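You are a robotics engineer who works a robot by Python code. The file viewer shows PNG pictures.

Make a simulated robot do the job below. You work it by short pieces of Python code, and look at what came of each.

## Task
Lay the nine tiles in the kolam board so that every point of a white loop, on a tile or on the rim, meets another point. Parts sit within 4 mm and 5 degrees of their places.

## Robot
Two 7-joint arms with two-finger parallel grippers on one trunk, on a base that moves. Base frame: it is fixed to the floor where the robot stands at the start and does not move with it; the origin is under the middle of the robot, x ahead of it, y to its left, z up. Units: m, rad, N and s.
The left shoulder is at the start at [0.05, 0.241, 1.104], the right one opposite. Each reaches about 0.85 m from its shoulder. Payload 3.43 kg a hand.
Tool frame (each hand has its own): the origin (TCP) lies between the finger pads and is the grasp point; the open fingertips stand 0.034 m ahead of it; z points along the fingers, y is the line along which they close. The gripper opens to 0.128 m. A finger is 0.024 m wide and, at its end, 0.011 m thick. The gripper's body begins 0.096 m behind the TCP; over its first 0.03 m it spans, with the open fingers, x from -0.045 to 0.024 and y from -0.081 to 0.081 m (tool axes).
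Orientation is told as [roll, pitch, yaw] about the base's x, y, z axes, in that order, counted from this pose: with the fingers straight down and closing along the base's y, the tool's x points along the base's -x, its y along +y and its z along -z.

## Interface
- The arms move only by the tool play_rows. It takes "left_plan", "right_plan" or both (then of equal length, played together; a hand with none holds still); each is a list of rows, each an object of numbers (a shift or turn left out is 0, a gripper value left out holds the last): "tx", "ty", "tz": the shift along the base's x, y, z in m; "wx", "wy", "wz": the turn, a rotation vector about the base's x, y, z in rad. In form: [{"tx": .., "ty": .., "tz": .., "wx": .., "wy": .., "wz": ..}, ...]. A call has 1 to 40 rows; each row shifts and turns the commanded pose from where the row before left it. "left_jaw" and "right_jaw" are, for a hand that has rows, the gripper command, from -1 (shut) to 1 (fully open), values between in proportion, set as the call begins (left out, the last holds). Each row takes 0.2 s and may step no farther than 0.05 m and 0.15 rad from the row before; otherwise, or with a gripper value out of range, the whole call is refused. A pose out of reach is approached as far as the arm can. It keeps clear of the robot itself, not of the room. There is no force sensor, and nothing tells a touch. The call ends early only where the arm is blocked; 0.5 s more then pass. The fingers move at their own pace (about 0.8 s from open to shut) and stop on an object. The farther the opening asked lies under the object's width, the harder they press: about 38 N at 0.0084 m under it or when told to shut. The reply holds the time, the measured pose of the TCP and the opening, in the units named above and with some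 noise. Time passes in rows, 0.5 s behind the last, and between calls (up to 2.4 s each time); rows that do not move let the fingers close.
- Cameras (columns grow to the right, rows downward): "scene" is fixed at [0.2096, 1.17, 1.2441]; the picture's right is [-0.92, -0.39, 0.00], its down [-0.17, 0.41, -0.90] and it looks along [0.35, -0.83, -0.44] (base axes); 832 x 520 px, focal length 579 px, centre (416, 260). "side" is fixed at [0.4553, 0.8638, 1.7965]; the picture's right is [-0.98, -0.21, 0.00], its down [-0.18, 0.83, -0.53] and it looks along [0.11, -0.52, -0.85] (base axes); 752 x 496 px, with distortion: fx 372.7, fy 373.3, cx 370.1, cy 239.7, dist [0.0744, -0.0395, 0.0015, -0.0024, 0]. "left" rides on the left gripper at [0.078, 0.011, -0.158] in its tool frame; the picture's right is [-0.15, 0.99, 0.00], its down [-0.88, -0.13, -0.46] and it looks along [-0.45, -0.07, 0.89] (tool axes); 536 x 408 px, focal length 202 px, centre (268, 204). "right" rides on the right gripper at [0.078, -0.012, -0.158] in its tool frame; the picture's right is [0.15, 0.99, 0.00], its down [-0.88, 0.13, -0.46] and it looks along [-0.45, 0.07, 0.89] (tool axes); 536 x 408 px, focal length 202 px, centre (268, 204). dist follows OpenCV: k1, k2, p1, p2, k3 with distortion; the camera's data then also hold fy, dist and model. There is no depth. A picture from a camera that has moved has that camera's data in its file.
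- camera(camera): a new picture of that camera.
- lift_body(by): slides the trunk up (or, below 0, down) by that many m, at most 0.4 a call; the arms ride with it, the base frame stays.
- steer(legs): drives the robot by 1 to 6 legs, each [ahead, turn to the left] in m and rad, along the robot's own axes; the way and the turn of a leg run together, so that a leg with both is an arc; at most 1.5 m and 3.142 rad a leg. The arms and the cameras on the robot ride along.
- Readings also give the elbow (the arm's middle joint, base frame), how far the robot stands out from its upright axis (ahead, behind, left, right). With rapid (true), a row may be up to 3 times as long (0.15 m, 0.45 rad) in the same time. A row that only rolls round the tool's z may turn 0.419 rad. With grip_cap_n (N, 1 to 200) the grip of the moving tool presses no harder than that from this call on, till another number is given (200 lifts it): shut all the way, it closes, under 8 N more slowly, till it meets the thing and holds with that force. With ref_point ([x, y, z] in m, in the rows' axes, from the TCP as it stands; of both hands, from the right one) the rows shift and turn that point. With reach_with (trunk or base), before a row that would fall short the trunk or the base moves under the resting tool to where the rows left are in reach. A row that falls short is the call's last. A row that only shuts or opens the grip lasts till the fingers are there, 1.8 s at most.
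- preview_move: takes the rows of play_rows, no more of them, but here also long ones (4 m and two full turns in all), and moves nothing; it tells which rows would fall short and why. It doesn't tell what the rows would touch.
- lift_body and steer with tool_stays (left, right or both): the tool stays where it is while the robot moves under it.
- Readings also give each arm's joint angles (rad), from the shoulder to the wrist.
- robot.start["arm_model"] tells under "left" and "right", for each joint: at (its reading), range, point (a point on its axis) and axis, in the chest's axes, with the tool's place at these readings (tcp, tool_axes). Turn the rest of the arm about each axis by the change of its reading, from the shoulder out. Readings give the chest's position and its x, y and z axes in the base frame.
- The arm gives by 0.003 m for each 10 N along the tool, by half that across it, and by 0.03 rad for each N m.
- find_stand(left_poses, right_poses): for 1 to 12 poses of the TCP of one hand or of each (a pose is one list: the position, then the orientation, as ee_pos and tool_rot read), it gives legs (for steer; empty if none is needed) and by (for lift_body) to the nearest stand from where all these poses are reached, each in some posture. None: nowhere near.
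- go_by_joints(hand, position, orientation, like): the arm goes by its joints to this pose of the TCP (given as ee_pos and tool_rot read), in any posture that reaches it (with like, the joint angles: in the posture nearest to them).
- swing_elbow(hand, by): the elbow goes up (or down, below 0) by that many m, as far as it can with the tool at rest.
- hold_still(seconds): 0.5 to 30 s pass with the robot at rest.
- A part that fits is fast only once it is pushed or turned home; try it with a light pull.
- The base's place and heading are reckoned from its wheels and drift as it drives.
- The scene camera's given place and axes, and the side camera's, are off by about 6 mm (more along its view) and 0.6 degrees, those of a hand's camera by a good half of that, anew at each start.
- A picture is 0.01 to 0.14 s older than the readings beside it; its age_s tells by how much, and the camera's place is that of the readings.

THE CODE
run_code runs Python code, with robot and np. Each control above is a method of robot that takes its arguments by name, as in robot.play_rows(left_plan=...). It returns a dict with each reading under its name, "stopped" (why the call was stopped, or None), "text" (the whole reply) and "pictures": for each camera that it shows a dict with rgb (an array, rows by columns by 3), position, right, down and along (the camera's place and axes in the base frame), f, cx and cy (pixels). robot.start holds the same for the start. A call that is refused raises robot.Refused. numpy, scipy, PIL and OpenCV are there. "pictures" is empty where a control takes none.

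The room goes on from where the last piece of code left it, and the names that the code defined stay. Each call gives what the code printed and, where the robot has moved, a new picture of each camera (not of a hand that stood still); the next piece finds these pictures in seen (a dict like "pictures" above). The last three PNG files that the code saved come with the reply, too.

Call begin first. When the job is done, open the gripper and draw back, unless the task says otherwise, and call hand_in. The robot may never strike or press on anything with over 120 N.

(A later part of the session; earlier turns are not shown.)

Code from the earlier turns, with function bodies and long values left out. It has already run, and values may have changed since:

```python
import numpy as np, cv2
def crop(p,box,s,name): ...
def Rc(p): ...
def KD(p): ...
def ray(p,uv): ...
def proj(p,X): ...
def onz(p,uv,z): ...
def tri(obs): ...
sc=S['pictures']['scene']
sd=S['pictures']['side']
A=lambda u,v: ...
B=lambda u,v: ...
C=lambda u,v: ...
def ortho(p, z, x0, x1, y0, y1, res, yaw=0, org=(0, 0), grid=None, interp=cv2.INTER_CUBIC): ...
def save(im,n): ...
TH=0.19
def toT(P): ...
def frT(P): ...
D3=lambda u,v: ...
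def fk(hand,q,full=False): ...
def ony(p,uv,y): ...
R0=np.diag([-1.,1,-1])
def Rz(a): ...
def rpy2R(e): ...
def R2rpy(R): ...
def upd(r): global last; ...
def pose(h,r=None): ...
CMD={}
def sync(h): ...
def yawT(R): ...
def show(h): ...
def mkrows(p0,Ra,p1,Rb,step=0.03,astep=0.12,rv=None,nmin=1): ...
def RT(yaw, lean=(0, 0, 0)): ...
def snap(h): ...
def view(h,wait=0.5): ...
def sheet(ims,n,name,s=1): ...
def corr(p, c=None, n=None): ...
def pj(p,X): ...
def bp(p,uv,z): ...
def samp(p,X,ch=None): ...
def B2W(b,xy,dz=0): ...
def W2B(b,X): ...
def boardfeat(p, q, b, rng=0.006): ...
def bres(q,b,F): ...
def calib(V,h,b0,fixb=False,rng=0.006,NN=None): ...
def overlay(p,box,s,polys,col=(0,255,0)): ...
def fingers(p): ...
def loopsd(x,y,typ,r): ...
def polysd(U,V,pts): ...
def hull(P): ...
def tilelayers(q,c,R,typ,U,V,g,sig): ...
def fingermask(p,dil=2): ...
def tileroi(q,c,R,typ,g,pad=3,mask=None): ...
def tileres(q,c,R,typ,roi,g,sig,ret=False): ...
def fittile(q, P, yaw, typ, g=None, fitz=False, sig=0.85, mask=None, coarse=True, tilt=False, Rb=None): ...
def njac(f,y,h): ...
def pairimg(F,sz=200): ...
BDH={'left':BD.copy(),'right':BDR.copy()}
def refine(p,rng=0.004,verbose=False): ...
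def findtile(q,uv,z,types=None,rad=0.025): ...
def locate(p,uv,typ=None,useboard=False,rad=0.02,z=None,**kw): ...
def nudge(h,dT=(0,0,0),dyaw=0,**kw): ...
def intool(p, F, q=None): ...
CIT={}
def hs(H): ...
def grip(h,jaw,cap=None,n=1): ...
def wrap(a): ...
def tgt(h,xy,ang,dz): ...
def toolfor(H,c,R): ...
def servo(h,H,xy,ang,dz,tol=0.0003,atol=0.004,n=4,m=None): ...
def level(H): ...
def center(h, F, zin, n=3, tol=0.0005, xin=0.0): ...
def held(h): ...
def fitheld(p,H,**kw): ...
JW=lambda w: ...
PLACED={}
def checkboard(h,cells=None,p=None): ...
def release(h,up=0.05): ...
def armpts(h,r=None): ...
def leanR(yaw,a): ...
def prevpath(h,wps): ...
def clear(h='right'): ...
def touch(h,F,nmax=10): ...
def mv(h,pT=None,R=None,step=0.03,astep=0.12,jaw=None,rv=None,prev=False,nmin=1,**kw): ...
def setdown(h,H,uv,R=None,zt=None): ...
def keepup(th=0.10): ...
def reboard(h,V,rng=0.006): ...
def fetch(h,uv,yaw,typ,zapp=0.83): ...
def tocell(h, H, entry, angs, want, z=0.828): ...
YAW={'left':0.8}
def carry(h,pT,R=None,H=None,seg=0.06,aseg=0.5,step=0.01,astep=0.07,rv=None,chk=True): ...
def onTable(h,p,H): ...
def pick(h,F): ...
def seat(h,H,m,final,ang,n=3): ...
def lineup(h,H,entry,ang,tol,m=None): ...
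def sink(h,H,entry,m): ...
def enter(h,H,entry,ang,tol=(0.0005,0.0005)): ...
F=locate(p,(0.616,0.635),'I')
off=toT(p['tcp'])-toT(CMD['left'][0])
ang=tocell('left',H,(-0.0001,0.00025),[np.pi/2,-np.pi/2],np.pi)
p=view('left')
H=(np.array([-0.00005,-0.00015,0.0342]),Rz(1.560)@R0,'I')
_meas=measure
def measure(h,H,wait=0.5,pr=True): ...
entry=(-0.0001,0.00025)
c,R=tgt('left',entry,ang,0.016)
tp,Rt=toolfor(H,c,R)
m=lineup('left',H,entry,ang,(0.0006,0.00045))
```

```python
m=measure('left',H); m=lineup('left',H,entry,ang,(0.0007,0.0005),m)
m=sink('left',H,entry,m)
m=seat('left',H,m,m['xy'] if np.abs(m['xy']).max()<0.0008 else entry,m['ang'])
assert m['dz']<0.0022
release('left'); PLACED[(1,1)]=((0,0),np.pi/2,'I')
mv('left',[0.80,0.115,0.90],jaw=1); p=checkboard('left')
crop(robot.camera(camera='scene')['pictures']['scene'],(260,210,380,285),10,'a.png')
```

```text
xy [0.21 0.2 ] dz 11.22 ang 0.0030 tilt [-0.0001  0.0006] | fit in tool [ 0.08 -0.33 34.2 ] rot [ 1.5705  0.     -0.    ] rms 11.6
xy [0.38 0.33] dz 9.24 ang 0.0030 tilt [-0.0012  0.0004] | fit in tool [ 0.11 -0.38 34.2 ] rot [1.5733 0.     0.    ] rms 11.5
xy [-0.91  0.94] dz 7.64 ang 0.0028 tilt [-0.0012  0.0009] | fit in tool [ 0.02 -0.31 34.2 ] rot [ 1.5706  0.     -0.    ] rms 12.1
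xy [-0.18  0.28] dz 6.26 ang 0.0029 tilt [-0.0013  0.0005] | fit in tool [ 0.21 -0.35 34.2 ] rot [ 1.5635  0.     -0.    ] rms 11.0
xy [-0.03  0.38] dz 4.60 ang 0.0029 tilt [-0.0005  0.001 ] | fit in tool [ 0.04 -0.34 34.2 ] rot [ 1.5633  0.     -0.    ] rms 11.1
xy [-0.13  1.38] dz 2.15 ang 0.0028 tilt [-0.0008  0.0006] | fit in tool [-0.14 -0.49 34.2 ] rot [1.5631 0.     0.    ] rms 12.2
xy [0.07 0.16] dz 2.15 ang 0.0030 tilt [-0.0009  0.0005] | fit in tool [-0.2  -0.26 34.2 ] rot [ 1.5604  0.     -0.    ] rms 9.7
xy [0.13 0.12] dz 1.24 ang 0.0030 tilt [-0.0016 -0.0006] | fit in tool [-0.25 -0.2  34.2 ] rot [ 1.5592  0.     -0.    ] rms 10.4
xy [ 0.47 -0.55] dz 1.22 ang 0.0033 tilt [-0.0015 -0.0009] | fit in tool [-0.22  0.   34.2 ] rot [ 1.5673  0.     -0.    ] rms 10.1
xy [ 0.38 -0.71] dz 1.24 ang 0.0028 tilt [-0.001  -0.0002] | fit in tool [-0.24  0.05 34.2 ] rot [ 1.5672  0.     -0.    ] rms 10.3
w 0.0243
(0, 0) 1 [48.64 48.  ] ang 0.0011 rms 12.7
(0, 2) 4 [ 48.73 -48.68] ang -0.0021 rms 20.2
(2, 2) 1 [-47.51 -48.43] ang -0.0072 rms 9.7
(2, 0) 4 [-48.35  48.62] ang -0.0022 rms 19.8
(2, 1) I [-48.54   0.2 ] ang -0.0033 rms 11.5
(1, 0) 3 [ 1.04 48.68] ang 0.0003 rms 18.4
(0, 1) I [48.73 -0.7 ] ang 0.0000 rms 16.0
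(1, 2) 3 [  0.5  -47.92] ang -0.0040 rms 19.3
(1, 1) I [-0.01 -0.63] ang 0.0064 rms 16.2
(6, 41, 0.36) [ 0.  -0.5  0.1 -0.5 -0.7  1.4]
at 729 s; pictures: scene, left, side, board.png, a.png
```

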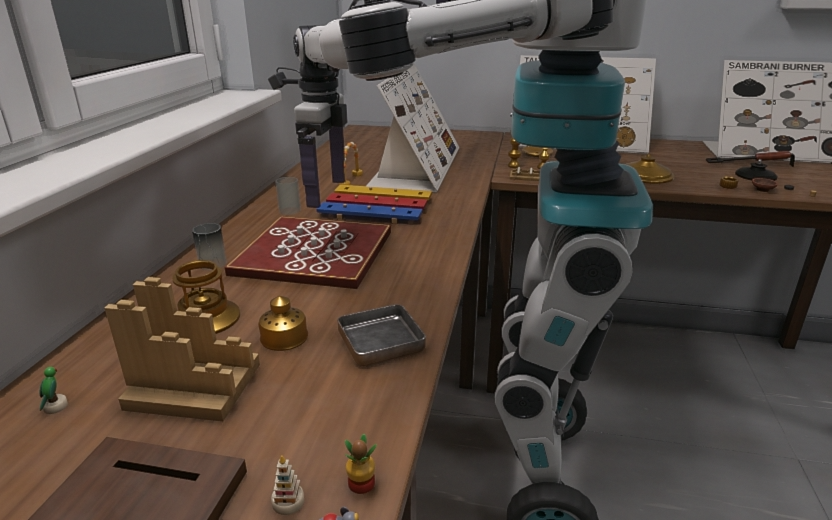

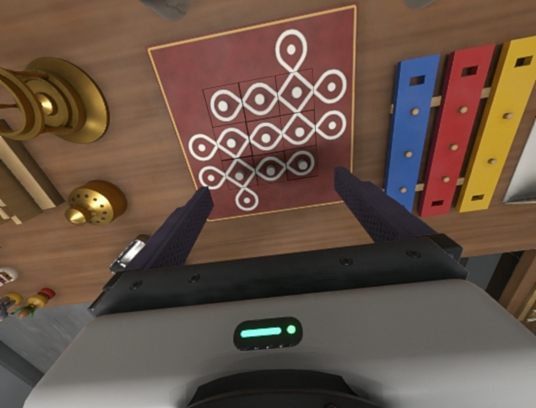

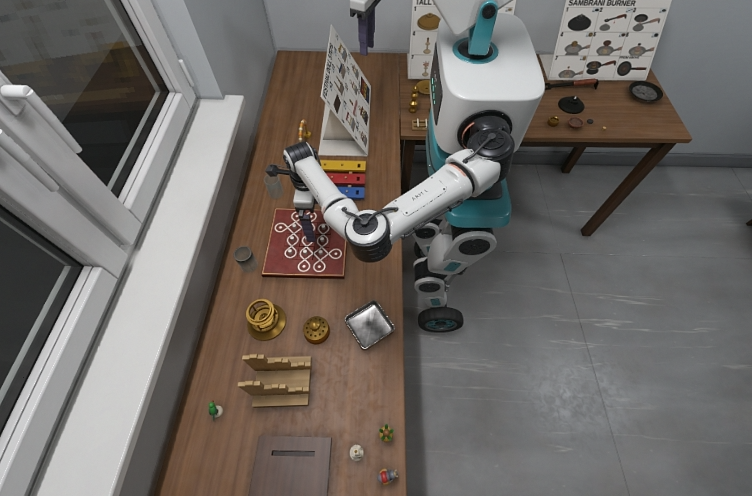

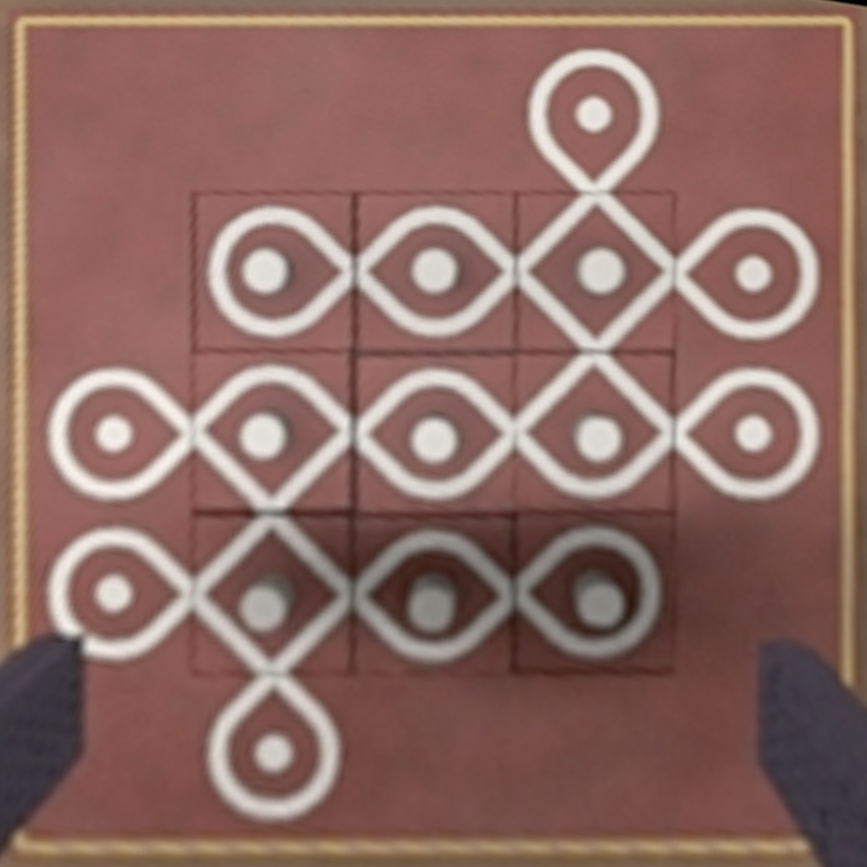

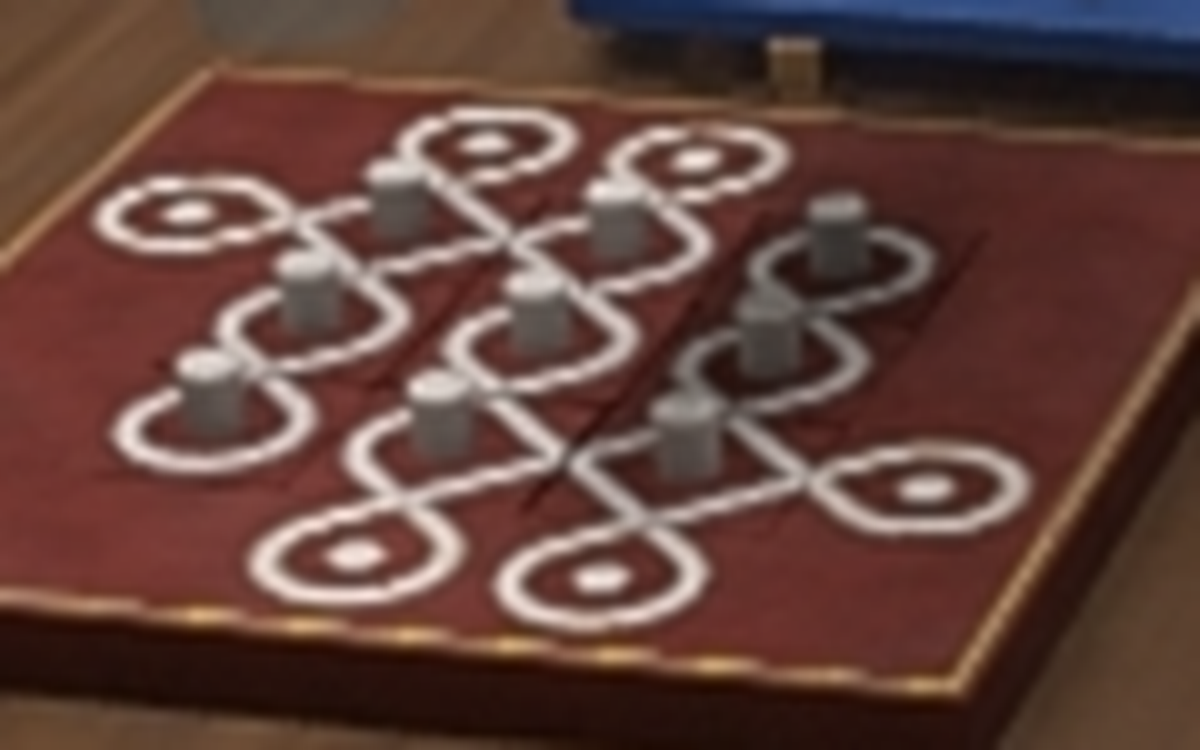

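```python
mv('left',[0.74,0.13,0.90],RT(0.0),rv=np.array([0,0,-yawT(CMD['left'][1])%(-2*np.pi)])); p=checkboard('left')
mv('left',[0.68,0.25,1.05]); mv('left',[0.60,0.28,1.10],RT(0.2)); grip('right',1)
r=upd(robot.steer(legs=[[-0.18,0]])); upd(robot.hold_still(seconds=2)); show('left'); show('right')
a=robot.camera(camera='side')['pictures']['side']['rgb']; b_=robot.camera(camera='scene')['pictures']['scene']['rgb']
def df(x,y): return np.clip(np.abs(x.astype(int)-y.astype(int))*3,0,255).astype('u1')
save(cv2.resize(np.hstack([sd['rgb'][:,170:500],a[:,170:500],df(a,sd['rgb'])[:,170:500]]),None,fx=1.7,fy=1.7,interpolation=cv2.INTER_CUBIC),'a.png')
save(np.vstack([b_,df(b_,sc['rgb'])]),'b.png')
```

```text
(0, 0) 1 [48.68 48.08] ang -0.0198 rms 18.1
(0, 2) 4 [ 48.56 -48.66] ang -0.0019 rms 24.0
(2, 2) 1 [-47.59 -48.42] ang 0.0018 rms 12.7
(2, 0) 4 [-48.54  48.63] ang -0.0093 rms 22.4
(2, 1) I [-48.68   0.13] ang -0.0007 rms 15.6
(1, 0) 3 [ 0.91 48.65] ang -0.0065 rms 22.3
(0, 1) I [48.63 -0.65] ang -0.0051 rms 20.1
(1, 2) 3 [  0.37 -47.95] ang -0.0057 rms 20.9
(1, 1) I [-0.13 -0.66] ang 0.0097 rms 19.8
(5, 24, 0.45) [-0.5  0.5 -0.4  2.3  0.3  1.1]
left T [0.4183 0.2775 1.1009] rp [-0.001  0.003] yawT 0.188 w 0.1279 q [1.861, 1.503, -1.356, 2.346, -1.187, 1.909, -2.044] el [0.2311 0.488  1.2315] chestz 1.2151
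right T [ 0.4691 -0.4274  1.1095] rp [ 0.001 -0.003] yawT -0.408 w 0.1282 q [1.773, 1.429, -1.312, 2.142, -1.288, 1.936, -1.963] el [ 0.2553 -0.6038  1.2319] chestz 1.2151
at 744 s; pictures: scene, right, left, side, board.png, a.png, b.png
```

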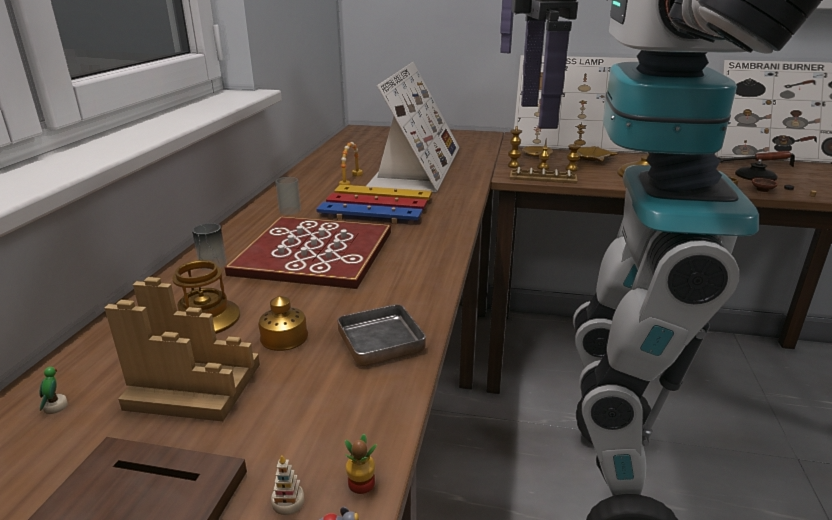

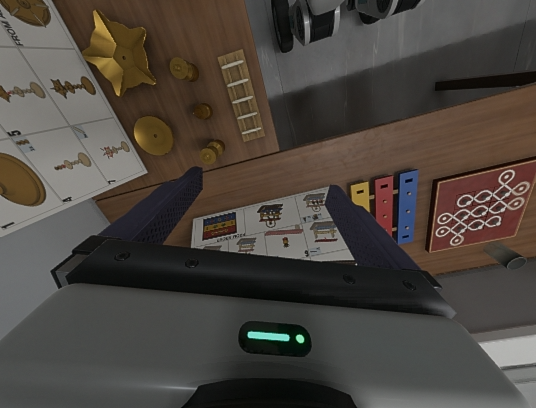

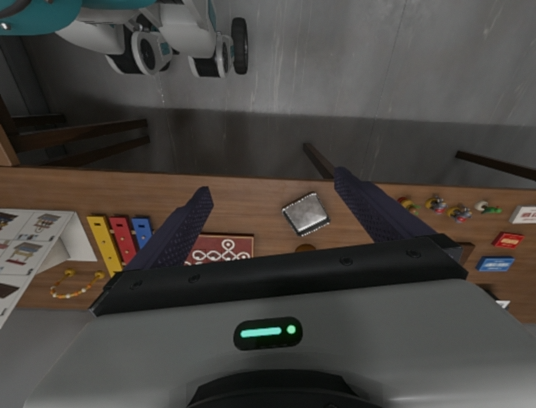

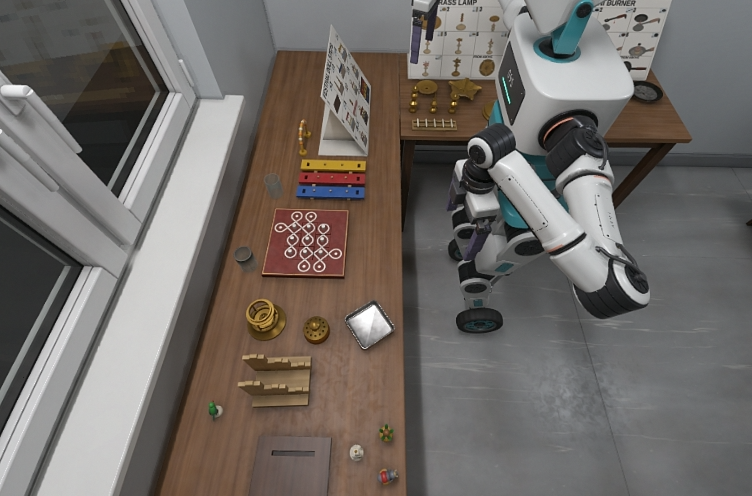

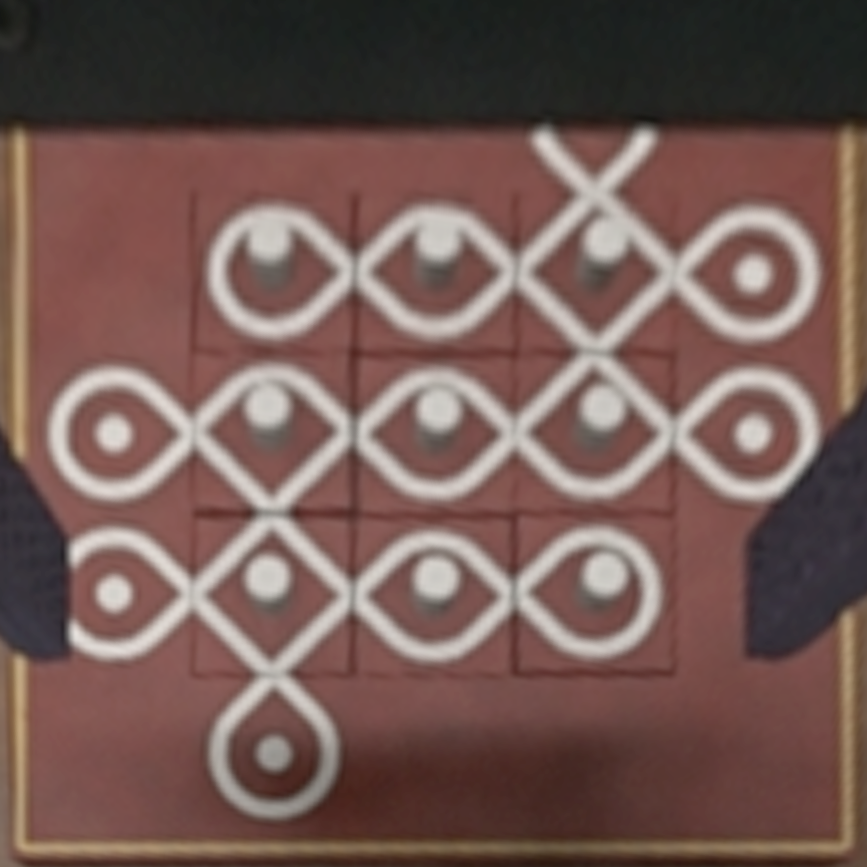

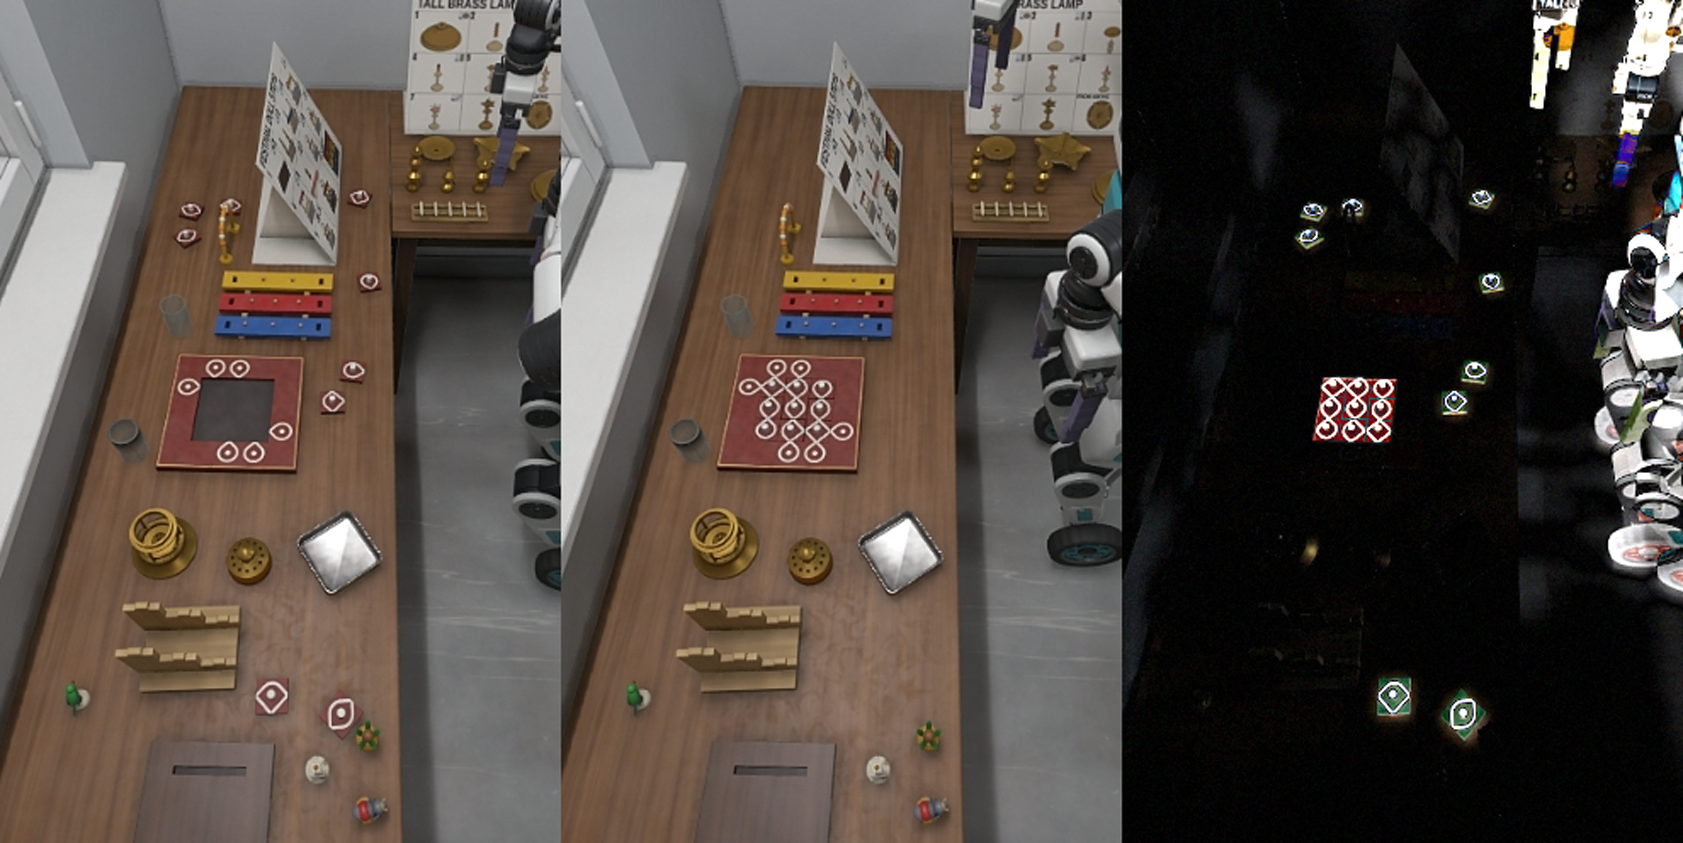

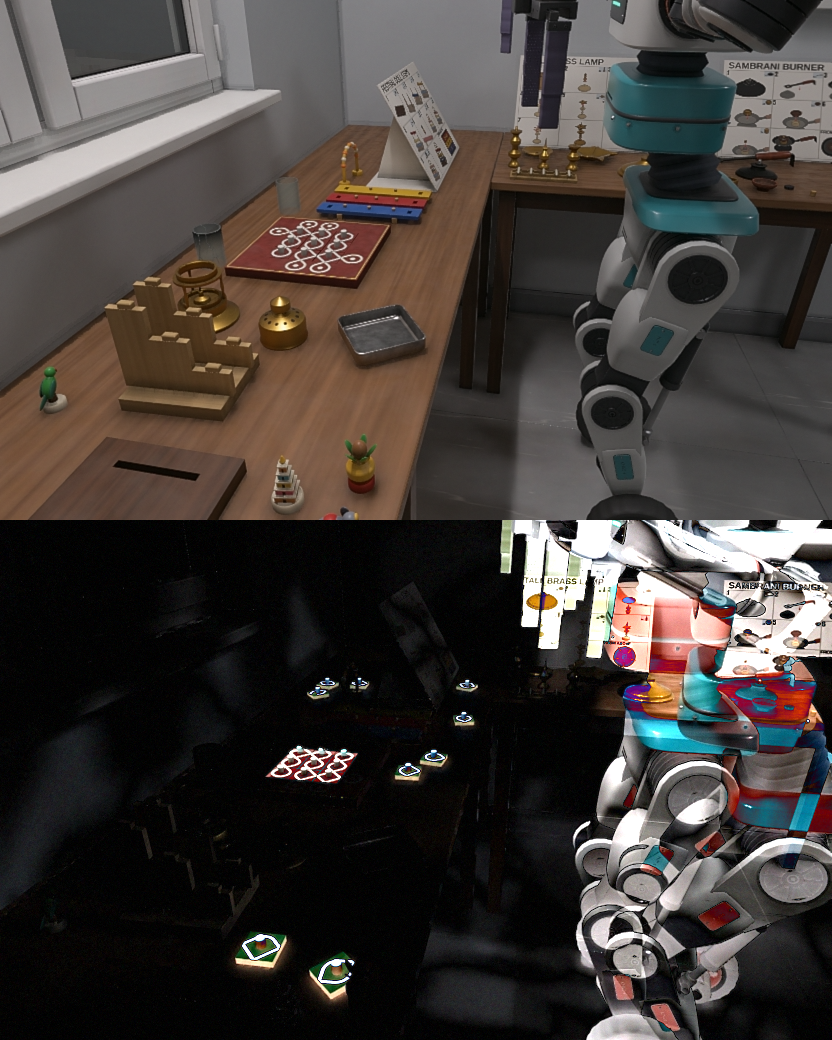

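Request:
hand_in()

```text
Handed in.
```

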